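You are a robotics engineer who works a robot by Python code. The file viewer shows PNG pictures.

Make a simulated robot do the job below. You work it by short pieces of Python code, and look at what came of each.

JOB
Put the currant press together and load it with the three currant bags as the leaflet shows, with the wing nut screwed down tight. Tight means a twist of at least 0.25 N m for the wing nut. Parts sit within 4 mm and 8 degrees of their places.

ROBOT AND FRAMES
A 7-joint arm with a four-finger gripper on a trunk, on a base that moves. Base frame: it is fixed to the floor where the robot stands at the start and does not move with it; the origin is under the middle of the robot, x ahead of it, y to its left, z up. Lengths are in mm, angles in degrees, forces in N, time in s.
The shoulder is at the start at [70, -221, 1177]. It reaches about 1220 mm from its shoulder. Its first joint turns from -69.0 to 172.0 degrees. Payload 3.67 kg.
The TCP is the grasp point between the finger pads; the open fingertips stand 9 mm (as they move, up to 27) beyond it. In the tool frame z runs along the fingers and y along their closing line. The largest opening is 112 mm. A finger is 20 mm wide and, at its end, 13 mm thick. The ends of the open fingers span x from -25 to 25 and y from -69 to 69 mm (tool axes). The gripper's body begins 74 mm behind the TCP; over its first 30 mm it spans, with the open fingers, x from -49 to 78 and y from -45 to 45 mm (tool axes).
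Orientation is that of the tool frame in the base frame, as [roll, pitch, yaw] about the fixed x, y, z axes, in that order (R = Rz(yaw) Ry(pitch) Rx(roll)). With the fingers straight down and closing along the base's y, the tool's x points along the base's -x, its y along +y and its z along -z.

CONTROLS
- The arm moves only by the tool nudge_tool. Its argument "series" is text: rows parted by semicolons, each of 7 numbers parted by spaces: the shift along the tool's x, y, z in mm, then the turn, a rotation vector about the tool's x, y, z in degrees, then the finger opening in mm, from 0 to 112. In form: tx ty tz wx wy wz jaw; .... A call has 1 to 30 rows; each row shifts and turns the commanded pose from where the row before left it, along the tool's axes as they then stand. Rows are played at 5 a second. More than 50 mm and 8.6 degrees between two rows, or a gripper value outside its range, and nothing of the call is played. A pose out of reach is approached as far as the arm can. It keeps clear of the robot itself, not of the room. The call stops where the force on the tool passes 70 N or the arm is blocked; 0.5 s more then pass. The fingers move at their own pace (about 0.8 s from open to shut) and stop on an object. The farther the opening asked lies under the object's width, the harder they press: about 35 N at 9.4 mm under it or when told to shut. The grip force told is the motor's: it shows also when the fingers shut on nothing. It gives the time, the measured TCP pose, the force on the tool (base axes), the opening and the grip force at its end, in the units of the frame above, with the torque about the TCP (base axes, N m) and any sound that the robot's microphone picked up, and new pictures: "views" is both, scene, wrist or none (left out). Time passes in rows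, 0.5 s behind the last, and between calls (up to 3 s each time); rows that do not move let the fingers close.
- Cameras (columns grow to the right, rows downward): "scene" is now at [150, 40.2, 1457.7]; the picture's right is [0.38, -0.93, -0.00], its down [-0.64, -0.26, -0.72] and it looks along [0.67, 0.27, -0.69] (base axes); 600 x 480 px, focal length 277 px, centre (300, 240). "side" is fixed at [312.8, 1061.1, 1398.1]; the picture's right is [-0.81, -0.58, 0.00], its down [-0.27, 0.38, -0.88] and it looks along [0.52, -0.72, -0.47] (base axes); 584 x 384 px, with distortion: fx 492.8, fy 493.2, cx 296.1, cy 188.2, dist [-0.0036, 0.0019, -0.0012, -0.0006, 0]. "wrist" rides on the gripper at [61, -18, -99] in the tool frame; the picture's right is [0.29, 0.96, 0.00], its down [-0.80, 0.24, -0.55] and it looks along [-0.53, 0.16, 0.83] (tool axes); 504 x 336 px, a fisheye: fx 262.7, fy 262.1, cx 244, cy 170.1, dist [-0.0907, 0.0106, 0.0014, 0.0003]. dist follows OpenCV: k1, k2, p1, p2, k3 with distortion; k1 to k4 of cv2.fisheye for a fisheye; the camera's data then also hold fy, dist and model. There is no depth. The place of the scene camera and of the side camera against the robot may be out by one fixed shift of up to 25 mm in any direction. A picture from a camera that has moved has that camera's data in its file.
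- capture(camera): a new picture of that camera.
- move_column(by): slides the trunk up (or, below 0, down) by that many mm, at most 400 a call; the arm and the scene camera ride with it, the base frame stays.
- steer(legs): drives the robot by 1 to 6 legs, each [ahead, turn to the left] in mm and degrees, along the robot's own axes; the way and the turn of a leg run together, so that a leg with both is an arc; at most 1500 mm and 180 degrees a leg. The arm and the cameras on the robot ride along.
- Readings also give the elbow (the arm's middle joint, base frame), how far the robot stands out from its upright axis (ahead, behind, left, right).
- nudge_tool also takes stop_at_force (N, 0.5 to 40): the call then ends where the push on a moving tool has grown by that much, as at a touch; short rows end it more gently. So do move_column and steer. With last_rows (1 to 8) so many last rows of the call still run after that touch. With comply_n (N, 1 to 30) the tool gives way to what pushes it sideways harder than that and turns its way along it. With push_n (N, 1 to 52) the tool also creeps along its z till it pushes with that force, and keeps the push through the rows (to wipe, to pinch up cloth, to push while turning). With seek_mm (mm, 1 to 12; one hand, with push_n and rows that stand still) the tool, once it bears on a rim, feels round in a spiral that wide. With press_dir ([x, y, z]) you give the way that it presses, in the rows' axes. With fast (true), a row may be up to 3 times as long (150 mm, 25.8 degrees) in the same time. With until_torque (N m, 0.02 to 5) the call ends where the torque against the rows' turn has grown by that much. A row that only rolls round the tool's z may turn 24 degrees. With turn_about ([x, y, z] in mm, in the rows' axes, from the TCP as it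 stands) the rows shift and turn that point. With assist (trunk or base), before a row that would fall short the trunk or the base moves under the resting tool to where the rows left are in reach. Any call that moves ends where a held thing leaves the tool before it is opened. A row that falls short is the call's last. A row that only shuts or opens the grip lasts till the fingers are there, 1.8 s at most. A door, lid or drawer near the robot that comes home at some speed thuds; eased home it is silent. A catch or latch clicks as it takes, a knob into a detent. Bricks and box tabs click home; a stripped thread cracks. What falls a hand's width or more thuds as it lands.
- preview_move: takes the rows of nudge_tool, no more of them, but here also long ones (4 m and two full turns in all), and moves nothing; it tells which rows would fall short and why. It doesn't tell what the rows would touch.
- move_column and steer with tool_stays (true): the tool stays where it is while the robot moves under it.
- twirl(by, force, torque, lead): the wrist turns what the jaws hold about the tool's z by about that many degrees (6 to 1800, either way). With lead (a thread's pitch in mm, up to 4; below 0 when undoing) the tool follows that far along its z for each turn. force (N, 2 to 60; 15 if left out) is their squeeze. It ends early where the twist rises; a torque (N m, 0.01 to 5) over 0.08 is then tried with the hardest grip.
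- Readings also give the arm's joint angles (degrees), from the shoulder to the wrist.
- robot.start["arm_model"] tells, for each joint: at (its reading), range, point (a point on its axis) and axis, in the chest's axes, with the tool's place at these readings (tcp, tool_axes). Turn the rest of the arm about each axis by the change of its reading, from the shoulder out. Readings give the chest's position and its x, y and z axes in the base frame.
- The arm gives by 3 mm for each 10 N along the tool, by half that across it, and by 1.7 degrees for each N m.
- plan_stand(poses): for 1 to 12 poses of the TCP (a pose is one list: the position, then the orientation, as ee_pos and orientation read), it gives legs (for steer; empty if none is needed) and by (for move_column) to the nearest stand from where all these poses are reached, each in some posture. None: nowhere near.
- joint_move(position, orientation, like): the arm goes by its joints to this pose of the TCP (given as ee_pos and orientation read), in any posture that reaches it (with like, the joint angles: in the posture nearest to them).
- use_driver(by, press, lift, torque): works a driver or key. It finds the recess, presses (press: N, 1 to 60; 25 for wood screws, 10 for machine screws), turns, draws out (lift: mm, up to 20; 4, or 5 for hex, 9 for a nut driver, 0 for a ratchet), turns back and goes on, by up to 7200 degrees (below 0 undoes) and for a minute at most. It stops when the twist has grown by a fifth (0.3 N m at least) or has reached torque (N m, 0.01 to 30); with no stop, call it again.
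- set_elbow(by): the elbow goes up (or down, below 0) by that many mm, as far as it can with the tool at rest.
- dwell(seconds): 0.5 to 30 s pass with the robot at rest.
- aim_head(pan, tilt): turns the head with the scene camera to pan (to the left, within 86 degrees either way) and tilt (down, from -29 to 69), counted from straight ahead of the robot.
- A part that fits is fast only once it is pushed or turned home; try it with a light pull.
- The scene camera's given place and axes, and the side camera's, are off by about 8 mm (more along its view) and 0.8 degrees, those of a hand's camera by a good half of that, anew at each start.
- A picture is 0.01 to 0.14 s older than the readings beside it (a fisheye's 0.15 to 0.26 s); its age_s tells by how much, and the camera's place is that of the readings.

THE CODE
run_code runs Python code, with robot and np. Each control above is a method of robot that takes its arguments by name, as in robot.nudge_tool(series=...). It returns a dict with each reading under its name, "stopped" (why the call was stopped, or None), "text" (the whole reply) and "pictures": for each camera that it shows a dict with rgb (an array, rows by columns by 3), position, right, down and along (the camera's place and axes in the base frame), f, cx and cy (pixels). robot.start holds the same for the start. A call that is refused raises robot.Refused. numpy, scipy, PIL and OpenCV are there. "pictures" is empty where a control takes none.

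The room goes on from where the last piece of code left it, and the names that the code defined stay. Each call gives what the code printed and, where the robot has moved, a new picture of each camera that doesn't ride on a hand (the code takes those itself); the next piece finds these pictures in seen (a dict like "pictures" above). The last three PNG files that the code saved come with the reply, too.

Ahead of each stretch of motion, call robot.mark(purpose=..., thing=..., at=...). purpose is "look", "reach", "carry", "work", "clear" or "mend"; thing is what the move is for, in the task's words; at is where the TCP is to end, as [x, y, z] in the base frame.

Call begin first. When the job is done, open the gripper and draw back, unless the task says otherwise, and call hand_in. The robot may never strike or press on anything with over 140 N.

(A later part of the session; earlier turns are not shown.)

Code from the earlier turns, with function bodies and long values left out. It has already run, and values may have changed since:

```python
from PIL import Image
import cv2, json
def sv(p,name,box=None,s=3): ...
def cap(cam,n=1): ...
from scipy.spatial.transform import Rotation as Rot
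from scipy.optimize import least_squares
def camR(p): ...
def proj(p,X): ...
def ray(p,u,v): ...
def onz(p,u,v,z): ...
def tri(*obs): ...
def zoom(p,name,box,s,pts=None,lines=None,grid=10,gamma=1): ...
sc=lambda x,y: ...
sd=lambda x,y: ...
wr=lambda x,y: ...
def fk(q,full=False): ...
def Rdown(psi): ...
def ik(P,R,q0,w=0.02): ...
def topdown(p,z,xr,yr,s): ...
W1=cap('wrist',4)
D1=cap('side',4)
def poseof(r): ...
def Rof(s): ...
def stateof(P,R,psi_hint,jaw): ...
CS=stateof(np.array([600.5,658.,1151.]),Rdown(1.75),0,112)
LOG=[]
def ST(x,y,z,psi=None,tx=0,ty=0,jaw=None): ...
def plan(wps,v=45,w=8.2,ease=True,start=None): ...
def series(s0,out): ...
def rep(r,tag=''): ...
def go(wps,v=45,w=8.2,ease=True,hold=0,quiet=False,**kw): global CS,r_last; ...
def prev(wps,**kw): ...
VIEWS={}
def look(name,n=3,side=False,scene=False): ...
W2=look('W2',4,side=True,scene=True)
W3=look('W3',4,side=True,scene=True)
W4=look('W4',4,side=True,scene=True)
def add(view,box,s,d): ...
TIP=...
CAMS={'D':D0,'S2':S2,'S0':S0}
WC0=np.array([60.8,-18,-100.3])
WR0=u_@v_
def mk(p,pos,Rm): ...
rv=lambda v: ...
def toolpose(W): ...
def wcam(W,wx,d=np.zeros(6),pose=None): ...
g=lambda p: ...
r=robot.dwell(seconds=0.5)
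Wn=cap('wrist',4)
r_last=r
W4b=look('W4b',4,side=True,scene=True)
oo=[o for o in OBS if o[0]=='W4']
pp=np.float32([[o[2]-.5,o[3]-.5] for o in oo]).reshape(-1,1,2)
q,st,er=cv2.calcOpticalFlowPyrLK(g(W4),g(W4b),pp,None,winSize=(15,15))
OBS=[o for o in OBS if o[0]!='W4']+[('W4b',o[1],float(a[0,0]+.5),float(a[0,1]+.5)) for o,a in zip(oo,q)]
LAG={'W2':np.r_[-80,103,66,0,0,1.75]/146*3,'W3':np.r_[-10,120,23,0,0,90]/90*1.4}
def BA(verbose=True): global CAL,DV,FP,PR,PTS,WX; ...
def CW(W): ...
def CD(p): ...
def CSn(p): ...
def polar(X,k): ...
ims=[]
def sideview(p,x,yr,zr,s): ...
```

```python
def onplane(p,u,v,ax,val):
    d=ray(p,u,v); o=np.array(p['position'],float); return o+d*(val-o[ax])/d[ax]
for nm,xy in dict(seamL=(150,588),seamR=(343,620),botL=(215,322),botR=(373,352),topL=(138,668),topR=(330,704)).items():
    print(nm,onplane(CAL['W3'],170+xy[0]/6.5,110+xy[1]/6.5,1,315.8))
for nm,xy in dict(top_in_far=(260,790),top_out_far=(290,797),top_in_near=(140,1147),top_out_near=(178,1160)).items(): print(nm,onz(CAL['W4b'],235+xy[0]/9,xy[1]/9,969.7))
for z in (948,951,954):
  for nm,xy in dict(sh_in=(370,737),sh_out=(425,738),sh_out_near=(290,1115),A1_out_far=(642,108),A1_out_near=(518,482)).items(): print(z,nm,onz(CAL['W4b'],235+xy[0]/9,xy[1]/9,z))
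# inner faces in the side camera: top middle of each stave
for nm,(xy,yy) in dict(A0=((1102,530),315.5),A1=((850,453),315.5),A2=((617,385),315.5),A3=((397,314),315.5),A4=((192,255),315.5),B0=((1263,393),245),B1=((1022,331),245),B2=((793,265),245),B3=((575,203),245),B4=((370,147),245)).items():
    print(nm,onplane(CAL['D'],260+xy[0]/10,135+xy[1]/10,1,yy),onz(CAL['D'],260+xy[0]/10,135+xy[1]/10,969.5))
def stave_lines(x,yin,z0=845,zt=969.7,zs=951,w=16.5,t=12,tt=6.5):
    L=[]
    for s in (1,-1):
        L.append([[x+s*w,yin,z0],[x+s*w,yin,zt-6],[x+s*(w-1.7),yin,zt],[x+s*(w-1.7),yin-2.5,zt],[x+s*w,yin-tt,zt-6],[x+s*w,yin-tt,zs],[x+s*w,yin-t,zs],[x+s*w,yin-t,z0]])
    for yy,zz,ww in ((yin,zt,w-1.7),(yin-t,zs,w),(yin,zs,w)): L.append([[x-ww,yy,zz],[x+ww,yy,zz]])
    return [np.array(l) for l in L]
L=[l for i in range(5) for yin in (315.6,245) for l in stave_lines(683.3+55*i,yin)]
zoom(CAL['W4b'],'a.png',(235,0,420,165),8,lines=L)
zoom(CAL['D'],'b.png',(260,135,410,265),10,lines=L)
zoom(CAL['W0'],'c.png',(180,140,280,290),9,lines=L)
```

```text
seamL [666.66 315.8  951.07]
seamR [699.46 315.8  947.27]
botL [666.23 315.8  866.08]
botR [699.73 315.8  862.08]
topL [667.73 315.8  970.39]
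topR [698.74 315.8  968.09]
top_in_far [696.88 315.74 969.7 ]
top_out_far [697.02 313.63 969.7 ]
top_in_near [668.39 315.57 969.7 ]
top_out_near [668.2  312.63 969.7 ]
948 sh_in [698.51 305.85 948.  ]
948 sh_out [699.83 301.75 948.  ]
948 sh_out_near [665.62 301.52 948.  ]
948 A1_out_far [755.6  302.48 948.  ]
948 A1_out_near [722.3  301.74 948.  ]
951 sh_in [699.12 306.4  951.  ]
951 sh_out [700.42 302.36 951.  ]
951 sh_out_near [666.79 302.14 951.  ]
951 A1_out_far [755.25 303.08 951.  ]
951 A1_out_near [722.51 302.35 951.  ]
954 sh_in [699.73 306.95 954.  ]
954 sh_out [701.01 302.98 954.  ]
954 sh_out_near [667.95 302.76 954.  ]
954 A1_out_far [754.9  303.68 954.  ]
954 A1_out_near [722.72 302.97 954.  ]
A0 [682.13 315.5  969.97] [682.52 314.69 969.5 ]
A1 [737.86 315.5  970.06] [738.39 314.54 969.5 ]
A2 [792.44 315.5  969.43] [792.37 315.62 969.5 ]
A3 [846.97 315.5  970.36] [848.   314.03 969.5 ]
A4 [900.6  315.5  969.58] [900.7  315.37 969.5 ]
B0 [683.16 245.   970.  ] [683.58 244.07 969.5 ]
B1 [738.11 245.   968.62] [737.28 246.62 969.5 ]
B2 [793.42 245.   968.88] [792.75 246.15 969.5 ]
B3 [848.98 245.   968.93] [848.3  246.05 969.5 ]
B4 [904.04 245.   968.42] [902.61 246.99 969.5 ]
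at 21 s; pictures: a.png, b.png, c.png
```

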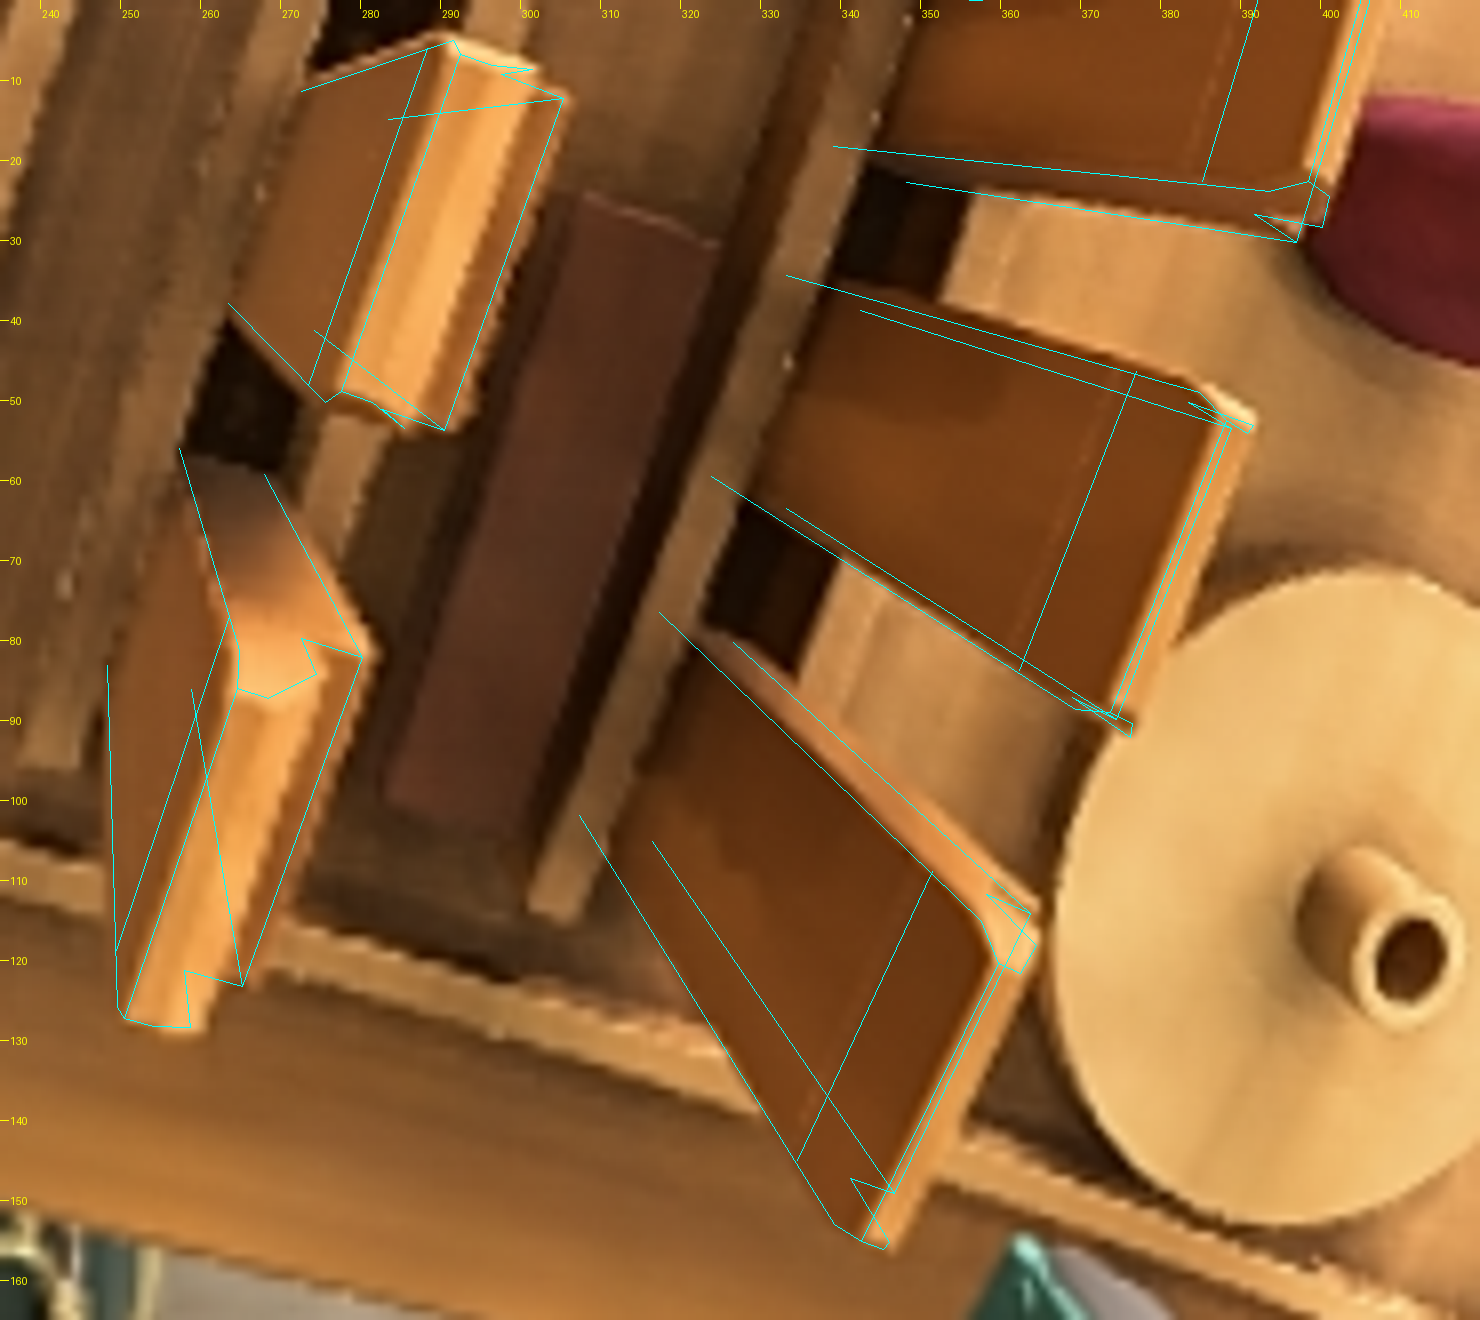

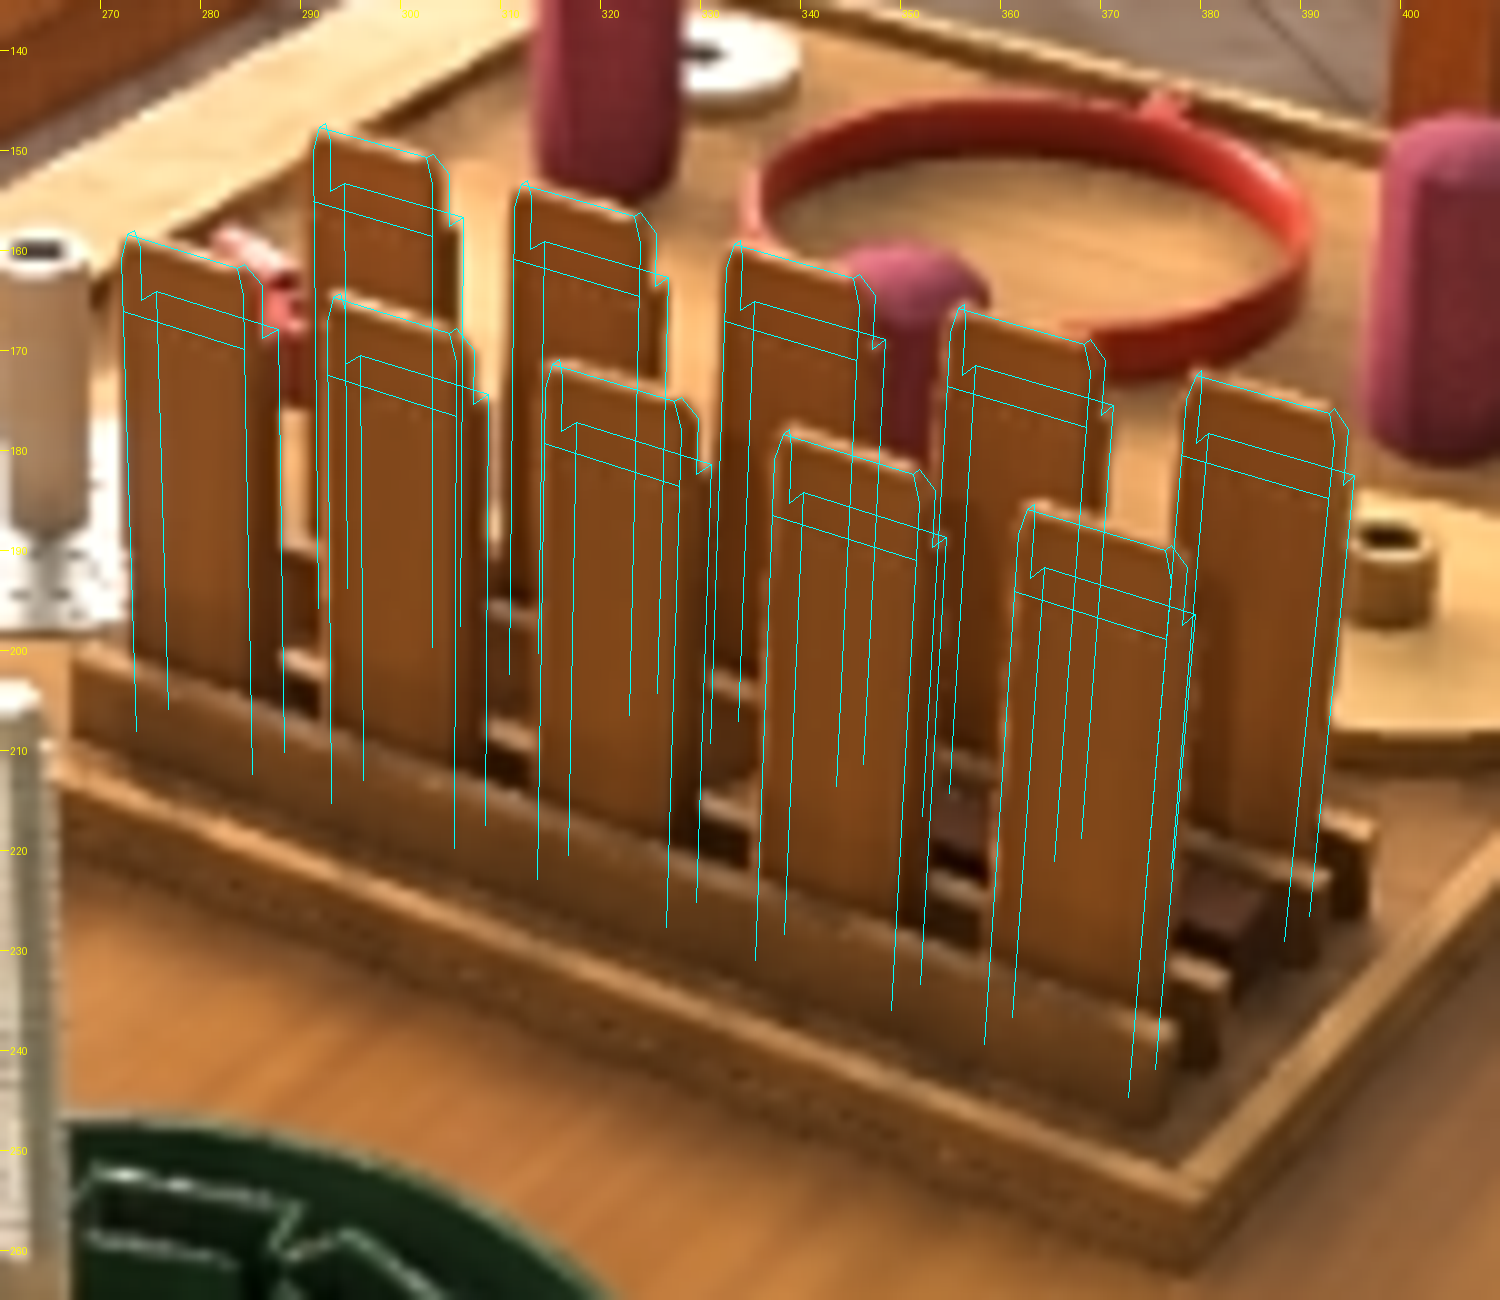

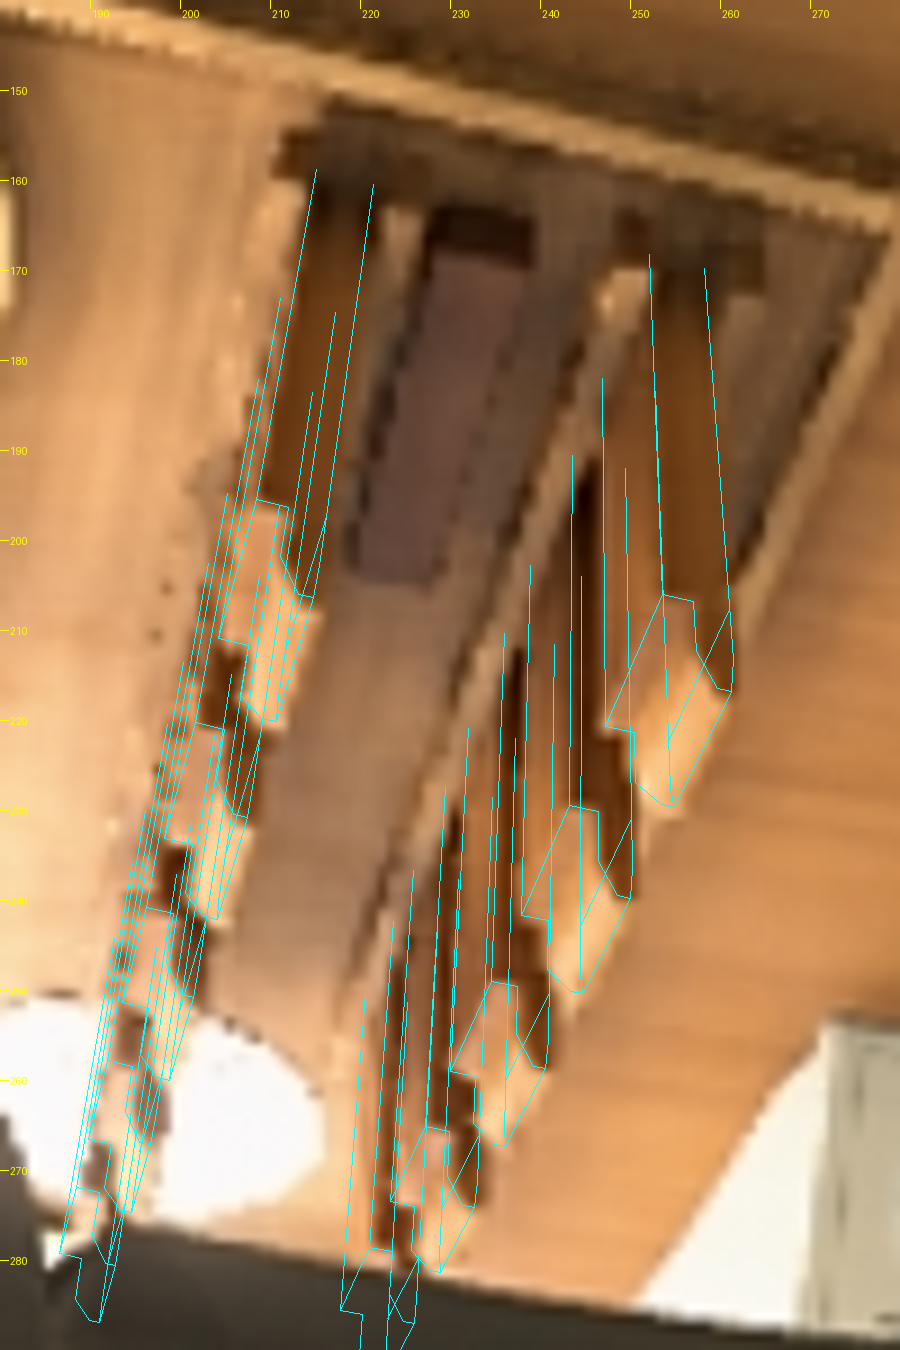

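```python
for k,xy in [(8,(480,240)),(8,(635,250)),(8,(635,305)),(8,(480,292)),(7,(250,120)),(7,(390,205)),(7,(365,240)),(7,(228,155))]:
    print(k,'floor',polar(onz(CAL['W3'],240+xy[0]/6.5,xy[1]/6.5,873.6),k))
robot.mark(purpose='reach',thing='stave 1',at=[677.3,309.2,956])
r=go([ST(675,311,1010,-180,jaw=34),ST(677.3,309.2,1000,-180,jaw=34),ST(677.3,309.2,956,-180,jaw=34)],v=[9,6,18],hold=1)
Wg=look('g0',2,side=True)
def tool_lines(P,R,g,e=26):
    return [np.array([[x0,y,e],[x1,y,e],[x1,y,e-45],[x0,y,e-45],[x0,y,e]])@R.T+P for y in (g/2,-g/2) for x0,x1 in ((5,24.7),(-5,-24.7))]
P,R=toolpose(Wg)
L=stave_lines(683.3,315.8,w=17,t=13.3,zs=950)
zoom(CW(Wg),'a.png',(100,0,420,300),4.5,lines=L+tool_lines(P,R,34))
zoom(CD(Wg['side']),'b.png',(330,140,420,250),10,lines=tool_lines(P,R,34),gamma=.8)
```

```text
8 floor [ 64.89 -11.18]
8 floor [63.15 17.71]
8 floor [73.74 18.16]
8 floor [ 74.67 -10.92]
7 floor [ 67.05 -14.63]
7 floor [64.45 13.14]
7 floor [72.53 13.75]
7 floor [ 74.69 -13.67]
 t 23.1 stop None 
  meas [ 675.4  308.   955.1 -180.2    0.3   -0.2   34.4] d [-1.9 -1.2 -0.9 -0.2  0.3 -0.2] 
  F [0.2, 0.3, 0.2] T [0.01, 0.0, 0.04] grip 0.0 J [138.2, 26.4, 33.2, 130.0, 113.1, 44.1, 73.5] chest z 1178.4 {}
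at 23 s; pictures: scene, side, a.png, b.png
```

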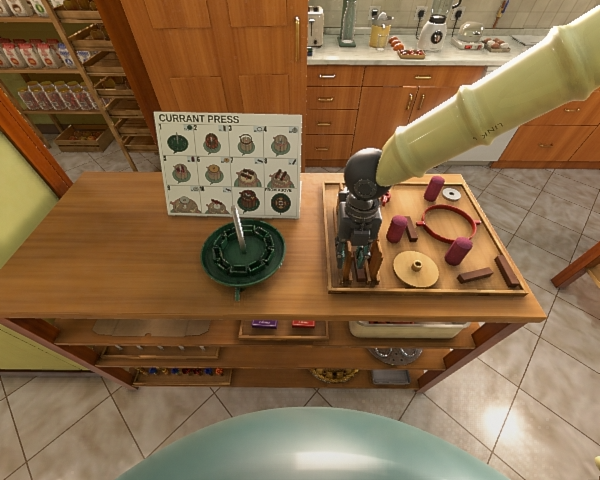

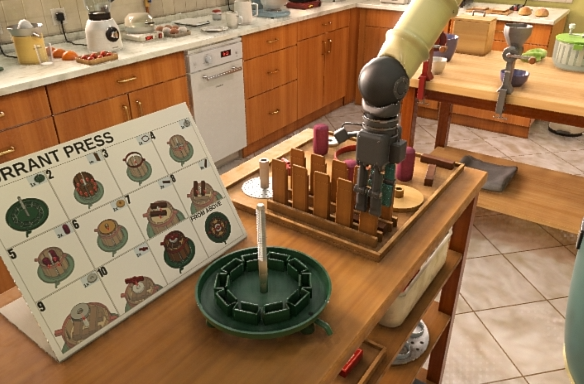

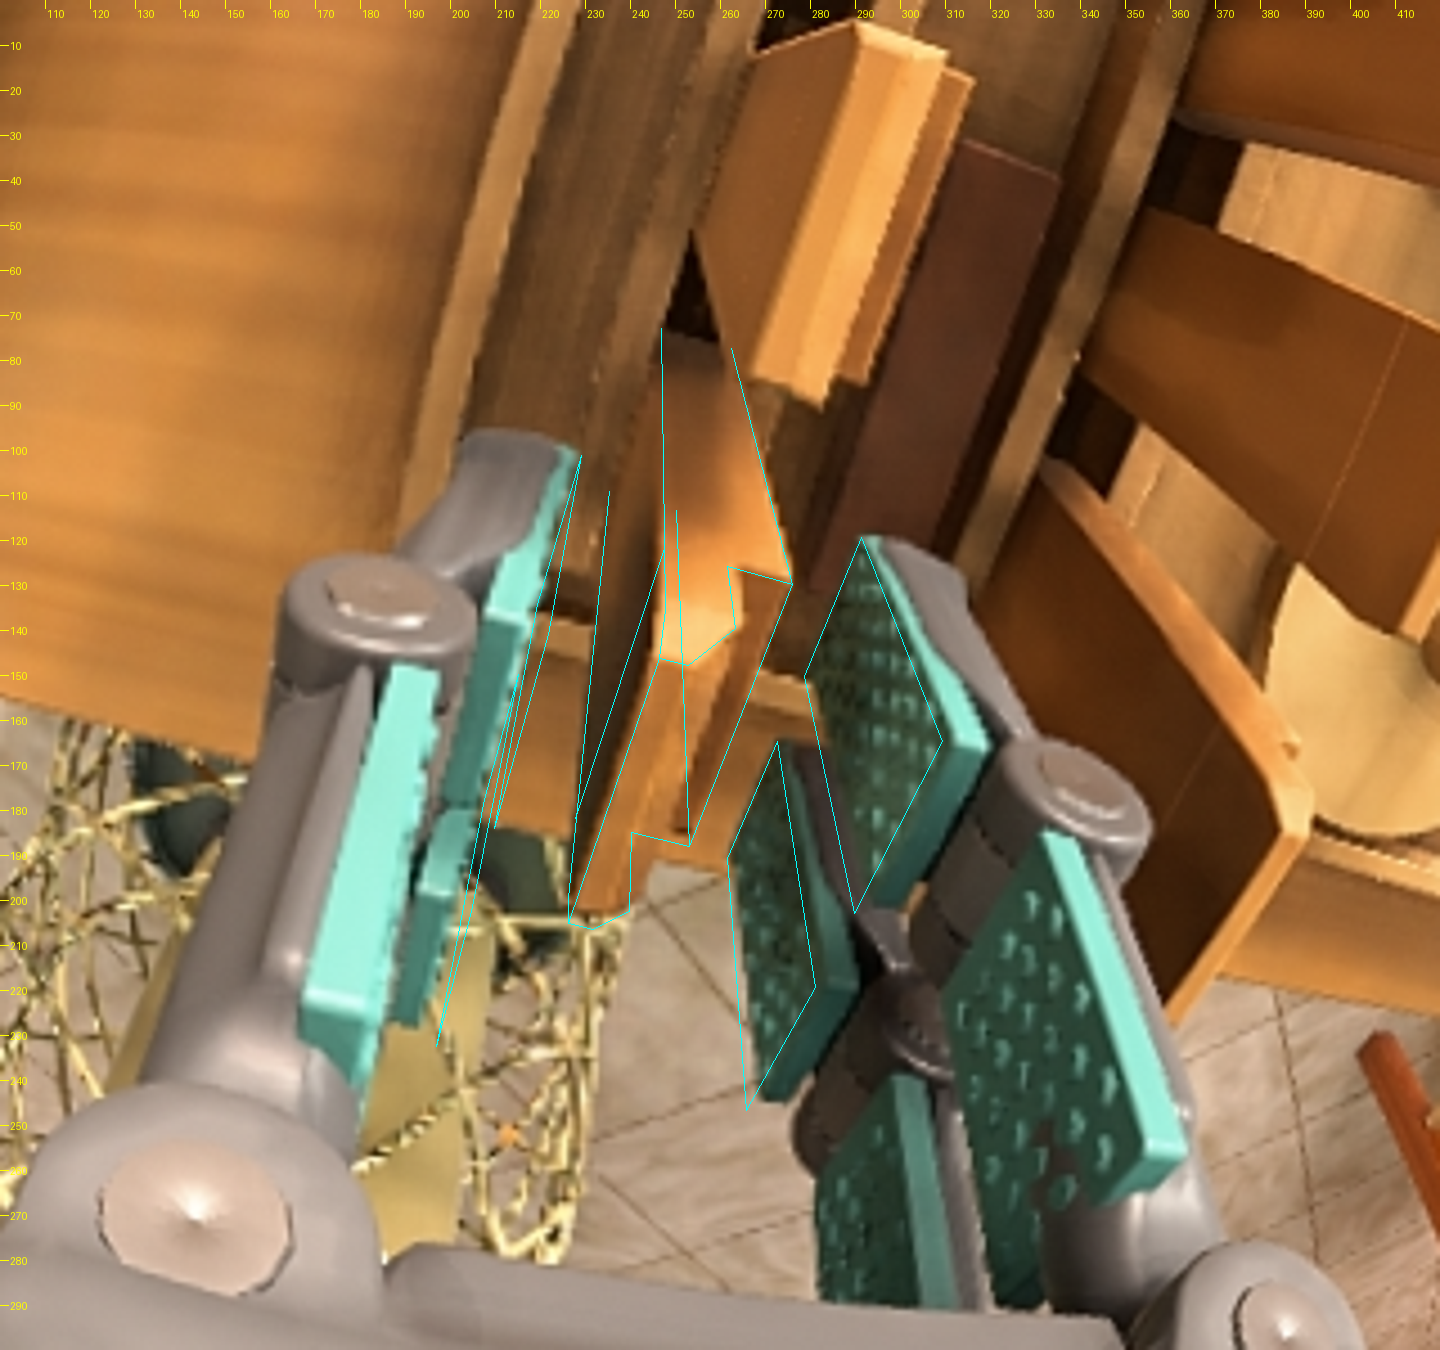

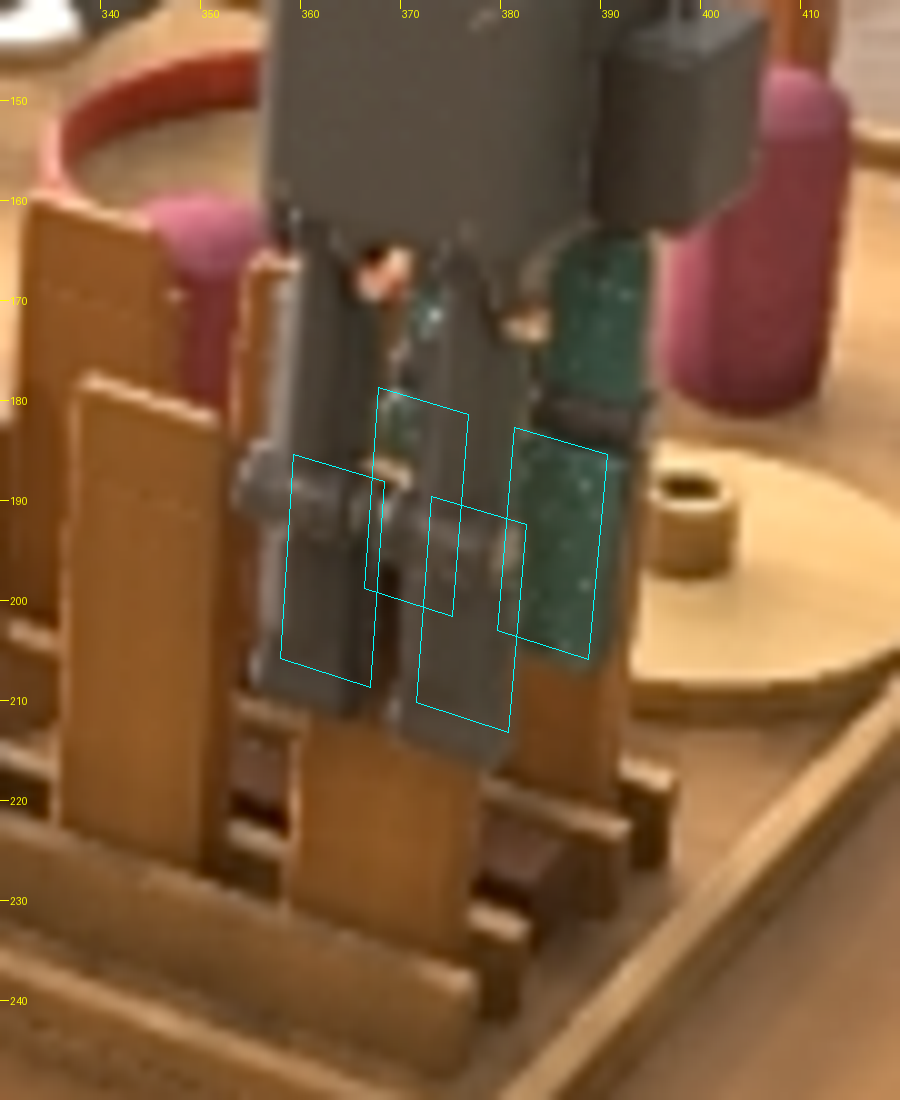

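```python
from scipy.ndimage import gaussian_filter1d
def smooth(wps,rad=25,v=46,w=8.3,start=None,slow_end=0,slow_start=0,vs=18):
    """waypoints -> rows on a rounded path; slow over the first/last mm"""
    S=[np.array(CS if start is None else start,float)]
    for q in wps:
        q=np.array(q,float); S.append(np.where(np.isnan(q),S[-1],q))
    S=np.array(S); seg=np.maximum(np.linalg.norm(np.diff(S[:,:3],axis=0),axis=1),np.linalg.norm(np.diff(S[:,3:6],axis=0),axis=1)*.3)+1e-6
    cum=np.r_[0,np.cumsum(seg)]; u=np.linspace(0,cum[-1],int(cum[-1]*2)+3)
    D=np.stack([np.interp(u,cum,S[:,j]) for j in range(7)],1)
    if rad:
        n=min(len(D)-1,int(rad*4)); E=np.vstack([2*D[0]-D[n:0:-1],D,2*D[-1]-D[-2:-n-2:-1]])
        D=gaussian_filter1d(E,rad,axis=0,mode='nearest')[n:n+len(D)]; D[0]=S[0]; D[-1]=S[-1]
        D[:,6]=np.interp(u,cum,S[:,6])
    dp=np.linalg.norm(np.diff(D[:,:3],axis=0),axis=1); dw=np.linalg.norm(np.diff(D[:,3:6],axis=0),axis=1)
    s=np.cumsum(dp)-dp/2; rem=dp.sum()-s
    vv=np.minimum(v,np.minimum(np.sqrt(vs**2+2*14*np.maximum(s-slow_start,0)),np.sqrt(vs**2*.6+2*12*np.maximum(rem-slow_end,0))))
    t=np.r_[0,np.cumsum(np.maximum(dp/vv,dw/w)+1e-9)]; n=int(np.ceil(t[-1]))
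    tt=np.arange(1,n+1)/n*t[-1]
    out=np.stack([np.interp(tt,t,D[:,j]) for j in range(7)],1)
    return list(out)
def play(out,hold=0,quiet=False,**kw):
    global CS,r_last
    out=list(out); out+=[out[-1]]*hold; rows=series(CS,out)
    nch=int(np.ceil(len(rows)/30)); per=int(np.ceil(len(rows)/nch))
    for i in range(0,len(rows),per):
        r=robot.nudge_tool(series='; '.join(rows[i:i+per]),**kw); r_last=r
        CS=np.array(out[min(i+per,len(rows))-1],float)
        if r['stopped']:
            P,R=poseof(r); CS=stateof(P,R,CS[3],CS[6]); break
    if not quiet: rep(r)
    extra=[l for l in r['text'].split('\n') if l.split(':')[0] not in KNOWN]
    if extra: print('  >>',extra)
    LOG.append((CS.copy(),{k:r[k] for k in r if k!='pictures'}))
    return r
KNOWN={'time_s','ee_pos','orientation','wrist_force','torque','grip_width','grip_force','joint angles','elbow',"joints allow a turn about the tool's z of",'trunk travel left (down, up)','robot x, y, heading','stands out','chest position','chest axes','head pan, tilt'}
def jaw(j,n=1,**kw):
    s=CS.copy(); s[6]=j; return play([s]*n,**kw)
def boxpts(x,y,z,st=4):
    ax=[np.linspace(a[0],a[1],max(2,int(abs(a[1]-a[0])/st)+1)) for a in (x,y,z)]
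    G=np.stack(np.meshgrid(*ax,indexing='ij'),-1); m=np.ones(G.shape[:3],bool); m[1:-1,1:-1,1:-1]=False
    return G[m]
def ext(g): return 9+18*(1-((g-35)/77)**2) if g>35 else 27-18*((g-35)/77)**2
def handpts(g):
    e=ext(g); Pp=[]
    for s in (1,-1):
        for x in ((5,25),(-25,-5)):
            Pp.append(boxpts(x,(s*g/2,s*(g/2+13)),(e-45,e),3))
            for f in np.linspace(0,1,10):
                yc=(1-f)*(g/2+12)+f*32; zc=(1-f)*(e-50)+f*(-80)
                Pp.append(boxpts((x[0]-(3 if f==0 and x[0]<0 else 0),x[1]+(3 if f==0 and x[0]>0 else 0)),(s*(yc-11),s*(yc+8)),(zc-4,zc+4),6))
    Pp.append(boxpts((-49,36),(-45,45),(-160,-74),7)); Pp.append(boxpts((50,92),(-42,0),(-135,-84),7))
    return np.vstack(Pp)
OB={}
def obox(c,h,yaw=0): return ('b',np.array(c,float),np.array(h,float),yaw)
def ocyl(c,r,z0,z1): return ('c',np.array(c[:2],float),r,z0,z1)
def sdist(o,X):
    if o[0]=='b':
        q=np.abs((X-o[1])@Rot.from_euler('z',o[3],degrees=True).as_matrix())-o[2]
    elif o[0]=='c':
        q=np.stack([np.linalg.norm(X[:,:2]-o[1],axis=1)-o[2],np.abs(X[:,2]-(o[3]+o[4])/2)-(o[4]-o[3])/2],1)
    elif o[0]=='r':
        q=np.stack([np.abs(np.linalg.norm(X[:,:2]-o[1],axis=1)-(o[2]+o[3])/2)-(o[3]-o[2])/2,np.abs(X[:,2]-(o[4]+o[5])/2)-(o[5]-o[4])/2],1)
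    elif o[0]=='leaf':
        n=np.array([-.866,0,.5]); q=np.stack([(X-[893,0,845])@n,np.abs(X[:,1]-640)-210,X[:,2]-1115],1)
    return (np.linalg.norm(np.maximum(q,0),axis=1)+np.minimum(q.max(1),0)).min()
def clear(out,held=None,g=None,skip=(),start=None,lim=12):
    S=np.array([CS if start is None else start]+list(out)); best={}
    for i in range(len(S)-1):
        for f in (.33,.67,1):
            s=S[i]*(1-f)+S[i+1]*f; R=Rof(s)
            for nm,X in (('hand',handpts(g if g is not None else s[6])),('held',held)):
                if X is None: continue
                X=X@R.T+s[:3]
                for k,o in OB.items():
                    if k in skip: continue
                    d=sdist(o,X)
                    if d<best.get((nm,k),(1e9,))[0]: best[(nm,k)]=(round(float(d),1),i)
    print('rows',len(out),'close:',{k:v for k,v in sorted(best.items(),key=lambda a:a[1]) if v[0]<lim})
    return min(v[0] for v in best.values())
C=PR[:2].copy(); TH0=PR[2]
RACK={f'{n}{i}':np.array([683.3+55*i,y]) for n,y in (('A',309.1),('B',239.1)) for i in range(5)}
for k,p in RACK.items(): OB[k]=obox([*p,907.5],[17,6.7,62.5])
OB['spindle']=ocyl(C,7.5,870,1040); OB['base']=ocyl(C,113,840,895); OB['leaf']=('leaf',)
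OB['tray']=obox([845,100,848],[213,254,8]); OB['rails']=obox([795,274,856],[140,49,11])
OB['strainer']=ocyl([997,250],13,845,921)
for k,p in dict(bag1=(738,10),bag2=(830,135),bag3=(1000,0)).items(): OB[k]=ocyl(p,24,845,940)
def socket(k): a=np.radians(TH0+36*k); return C+69.05*np.array([np.cos(a),np.sin(a)])
def tcp_for(xy,psi,off,z):  # off: the part's axis in the tool frame
    p=np.r_[xy,0]-Rdown(psi)@np.r_[off[0],off[1],0]; return np.array([p[0],p[1],z])
Pg,Rg=toolpose(Wg); off=Rg.T@(np.r_[RACK['A0'],Pg[2]]-Pg); print(Pg,off)
off=np.array([off[0],0.])
held=boxpts((off[0]-17,off[0]+17),(-6.7,6.7),(-14,110.5))
psi=-180+TH0+72+90; T=tcp_for(socket(2),psi,off,1014)
del OB['A0']
wps=[ST(677.3,309.2,1022,-180,jaw=0),ST(735,440,1050,-120),ST(815,570,1050,-62),ST(T[0]+6,T[1]-2,1045,psi),ST(*T,psi)]
s0=CS.copy(); s0[6]=0
out=smooth(wps,rad=30,start=s0); clear(out,held,13,start=s0,lim=30)
print(prev(wps))
```

```text
[675.72 308.52 955.37] [ 7.58 -0.6  -0.02]
rows 23 close: {('held', 'rails'): (-9.6, 0), ('held', 'tray'): (-2.7, 0), ('held', 'base'): (8.5, 22), ('held', 'A1'): (13.1, 2), ('hand', 'A1'): (18.3, 1)}
every row is in reach
at 23 s; pictures: scene, side
```

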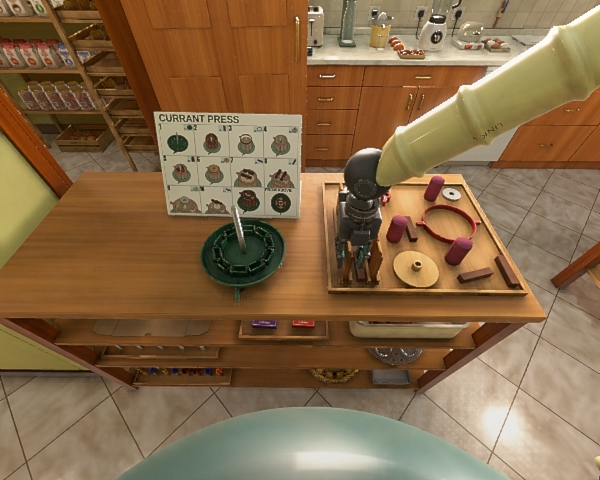

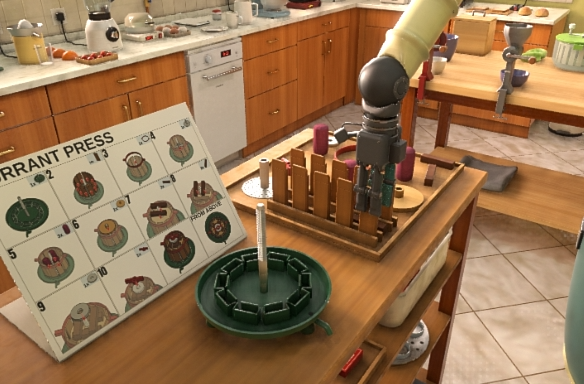

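```python
r=jaw(0)
robot.mark(purpose='carry',thing='stave 1',at=[*T[:2],985])
r=play(out,hold=1)
Wp=look('p0',3,side=True)
def socket_lines(ks=range(10)):
    L=[]
    for k in ks:
        a=np.radians(TH0+36*k); e=np.array([np.cos(a),np.sin(a),0]); t=np.array([-np.sin(a),np.cos(a),0]); c=np.r_[C,PR[3]]
        L.append(np.array([c+62*e+19*t,c+78.4*e+19*t,c+78.4*e-19*t,c+62*e-19*t])); L.append(np.array([c+59.7*e+14.3*t,c+59.7*e-14.3*t]))
    return L
def held_lines(P,R,ox,zb=110.5,oy=0):
    L=[np.array([[ox+sx*17,oy+sy*6.7,30],[ox+sx*17,oy+sy*6.7,zb]]) for sx in (1,-1) for sy in (1,-1)]
    L.append(np.array([[ox+17,oy+6.7,zb],[ox+17,oy-6.7,zb],[ox-17,oy-6.7,zb],[ox-17,oy+6.7,zb],[ox+17,oy+6.7,zb]]))
    return [l@R.T+P for l in L]
P,R=toolpose(Wp)
zoom(CW(Wp),'a.png',(130,20,330,200),7.5,lines=socket_lines()+held_lines(P,R,off[0]),gamma=.7)
zoom(CD(Wp['side']),'b.png',(185,200,325,330),10,lines=socket_lines()+held_lines(P,R,off[0]),gamma=.7)
```

```text
t 23.7 stop None 
  meas [ 675.3  307.7  955.3 -180.2    0.3   -0.2   14.1] d [-2.  -1.5 -0.7 -0.2  0.3 -0.2] 
  F [-0.5, -0.4, 0.0] T [-0.05, -0.01, -0.04] grip 34.9 J [138.2, 26.4, 33.2, 130.0, 113.1, 44.0, 73.5] chest z 1178.4 {}
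  >> ['mean force: [0.2, 0.27, 0.41]']
 t 28.9 stop None 
  meas [ 763.5  641.7 1014.6  -18.4   -0.1   -0.    14.1] d [-0.67  0.71  0.6  -0.1  -0.1  -0.  ] 
  F [0.0, 0.4, -0.4] T [0.0, -0.02, -0.02] grip 34.3 J [111.5, 6.3, 72.4, 96.0, 110.4, 73.6, -76.4] chest z 1178.4 {}
at 29 s; pictures: scene, side, a.png, b.png
```

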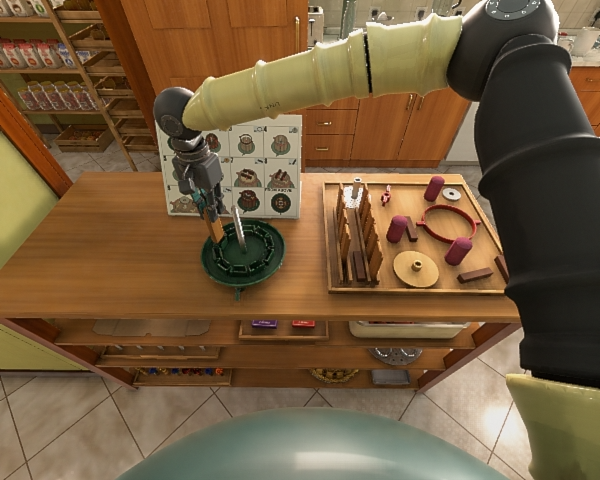

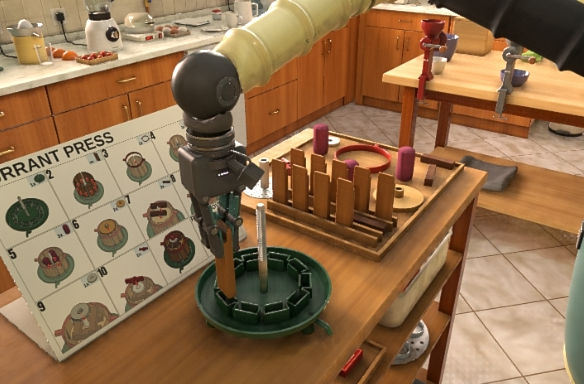

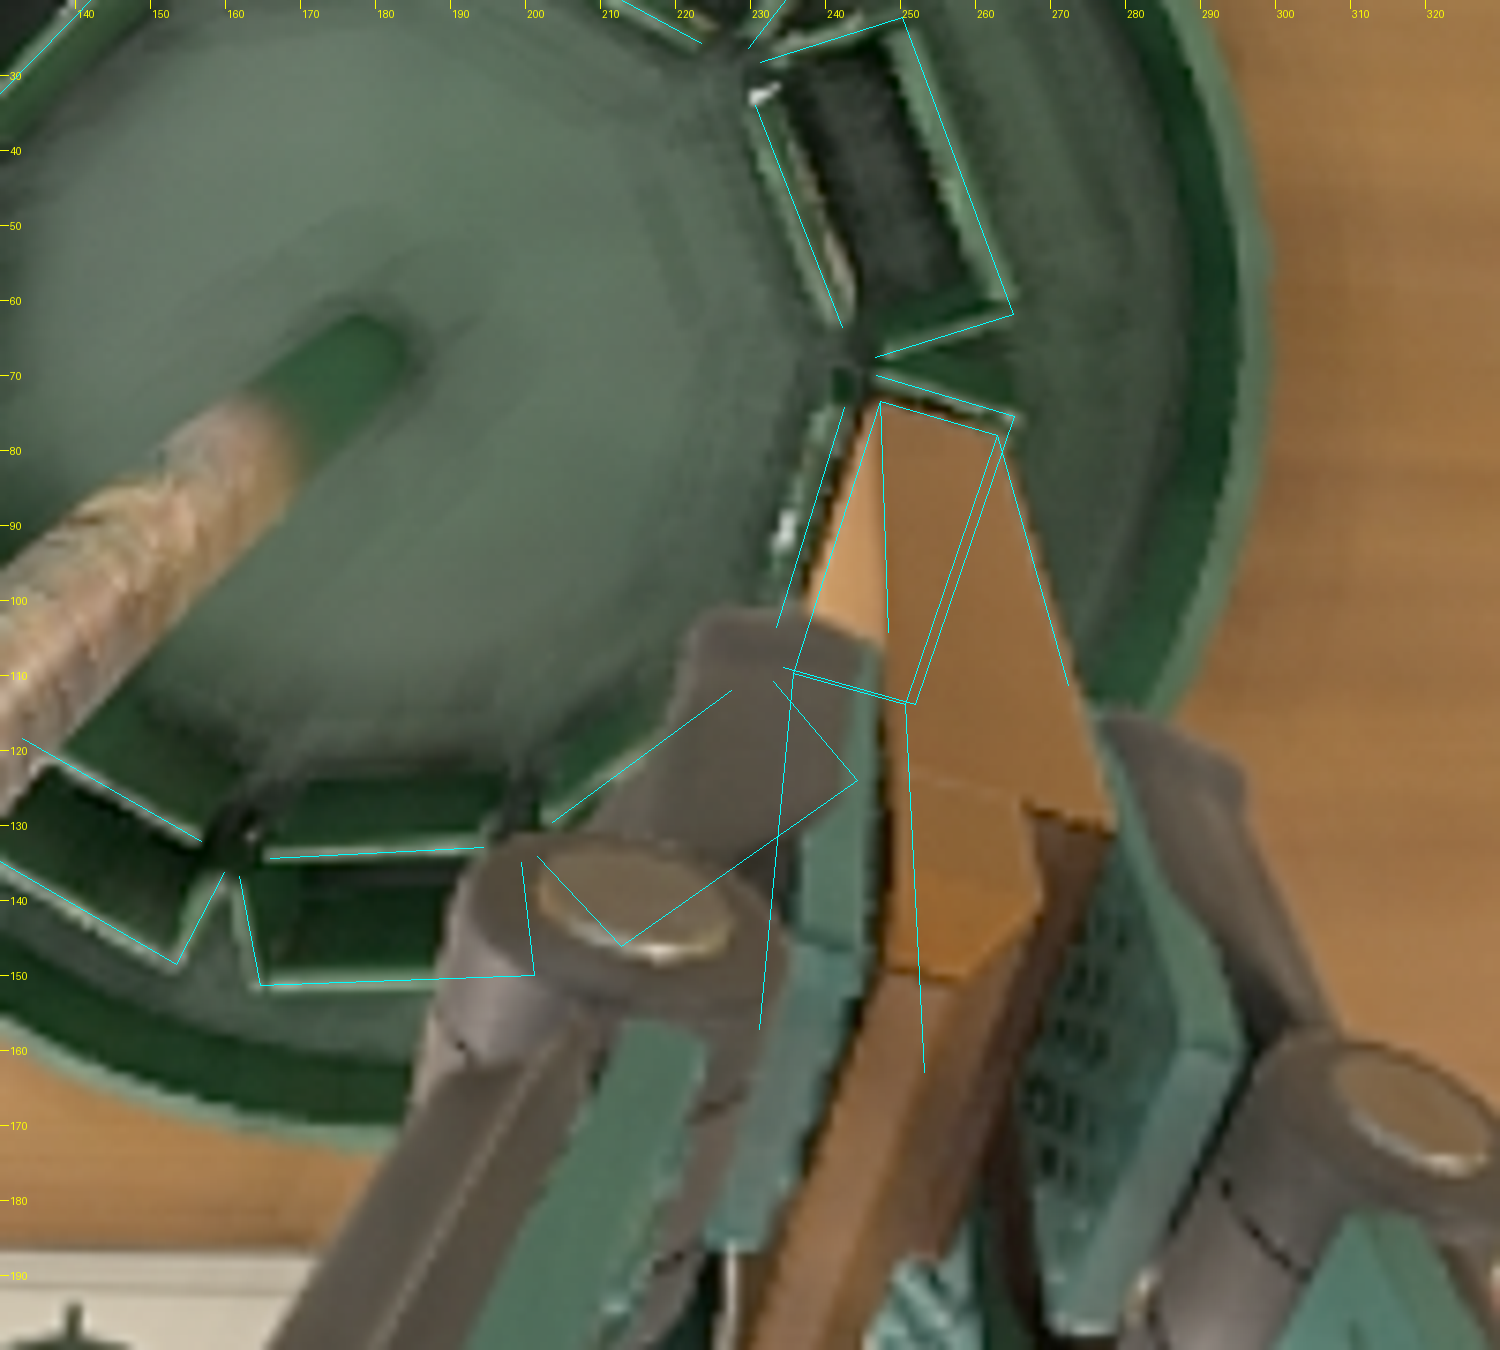

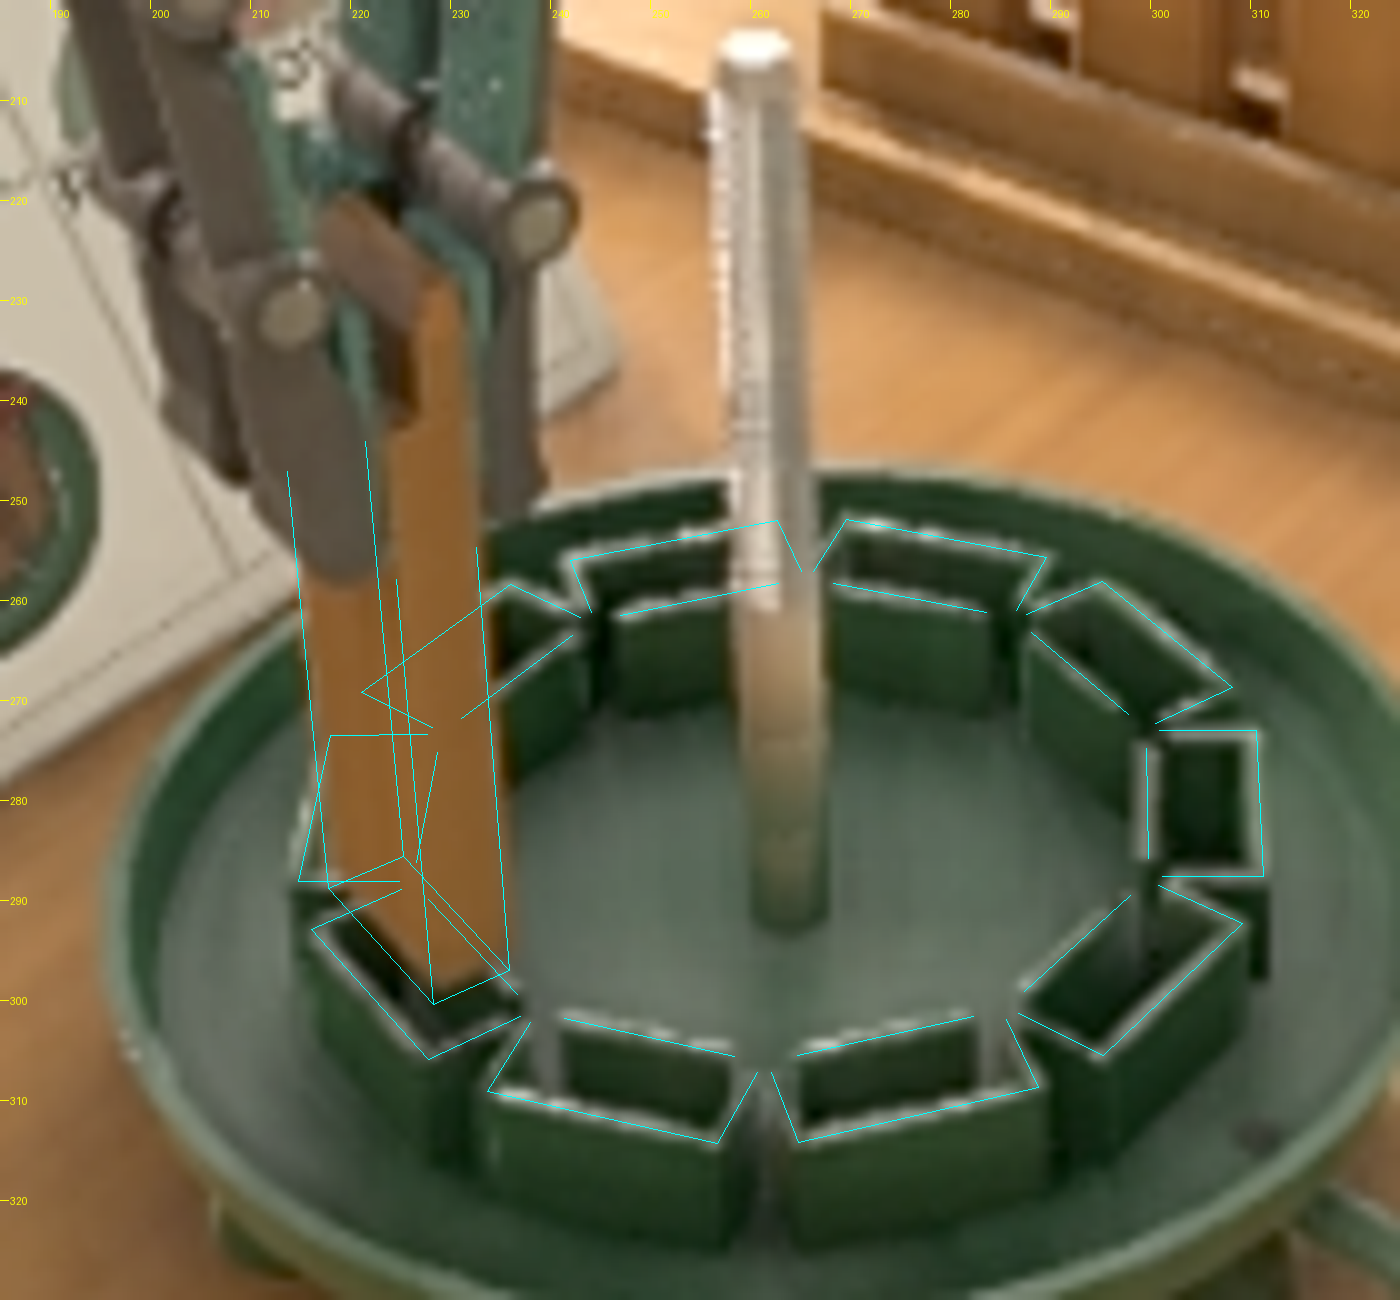

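```python
def down(z,step=5,f=6,**kw):
    n=int(np.ceil(abs(CS[2]-z)/step)); out=[CS+np.r_[0,0,(z-CS[2])*i/n,0,0,0,0] for i in range(1,n+1)]
    return play(out,stop_at_force=f,**kw)
r=down(981)
Wq=look('q0',2,side=True)
P,R=toolpose(Wq)
zoom(CD(Wq['side']),'b.png',(185,200,325,330),7,gamma=.7)
```

```text
t 31.1 stop stopped in row 7: the force on the tool changed by as much as was asked; the commanded pose now lies on the row's line, as far along as the tool got 
  meas [764.9 641.8 982.5 -18.5  -0.1  -0.6  14.1] d [0. 0. 0. 0. 0. 0.] 
  F [2.5, -0.4, 1.9] T [0.01, -0.13, -0.01] grip 34.5 J [110.5, 5.8, 70.2, 96.5, 108.6, 71.1, -75.6] chest z 1177.5 {}
  >> ["stopped in row 7: the force on the tool changed by as much as was asked; the commanded pose now lies on the row's line, as far along as the tool got"]
at 31 s; pictures: scene, side, b.png
```

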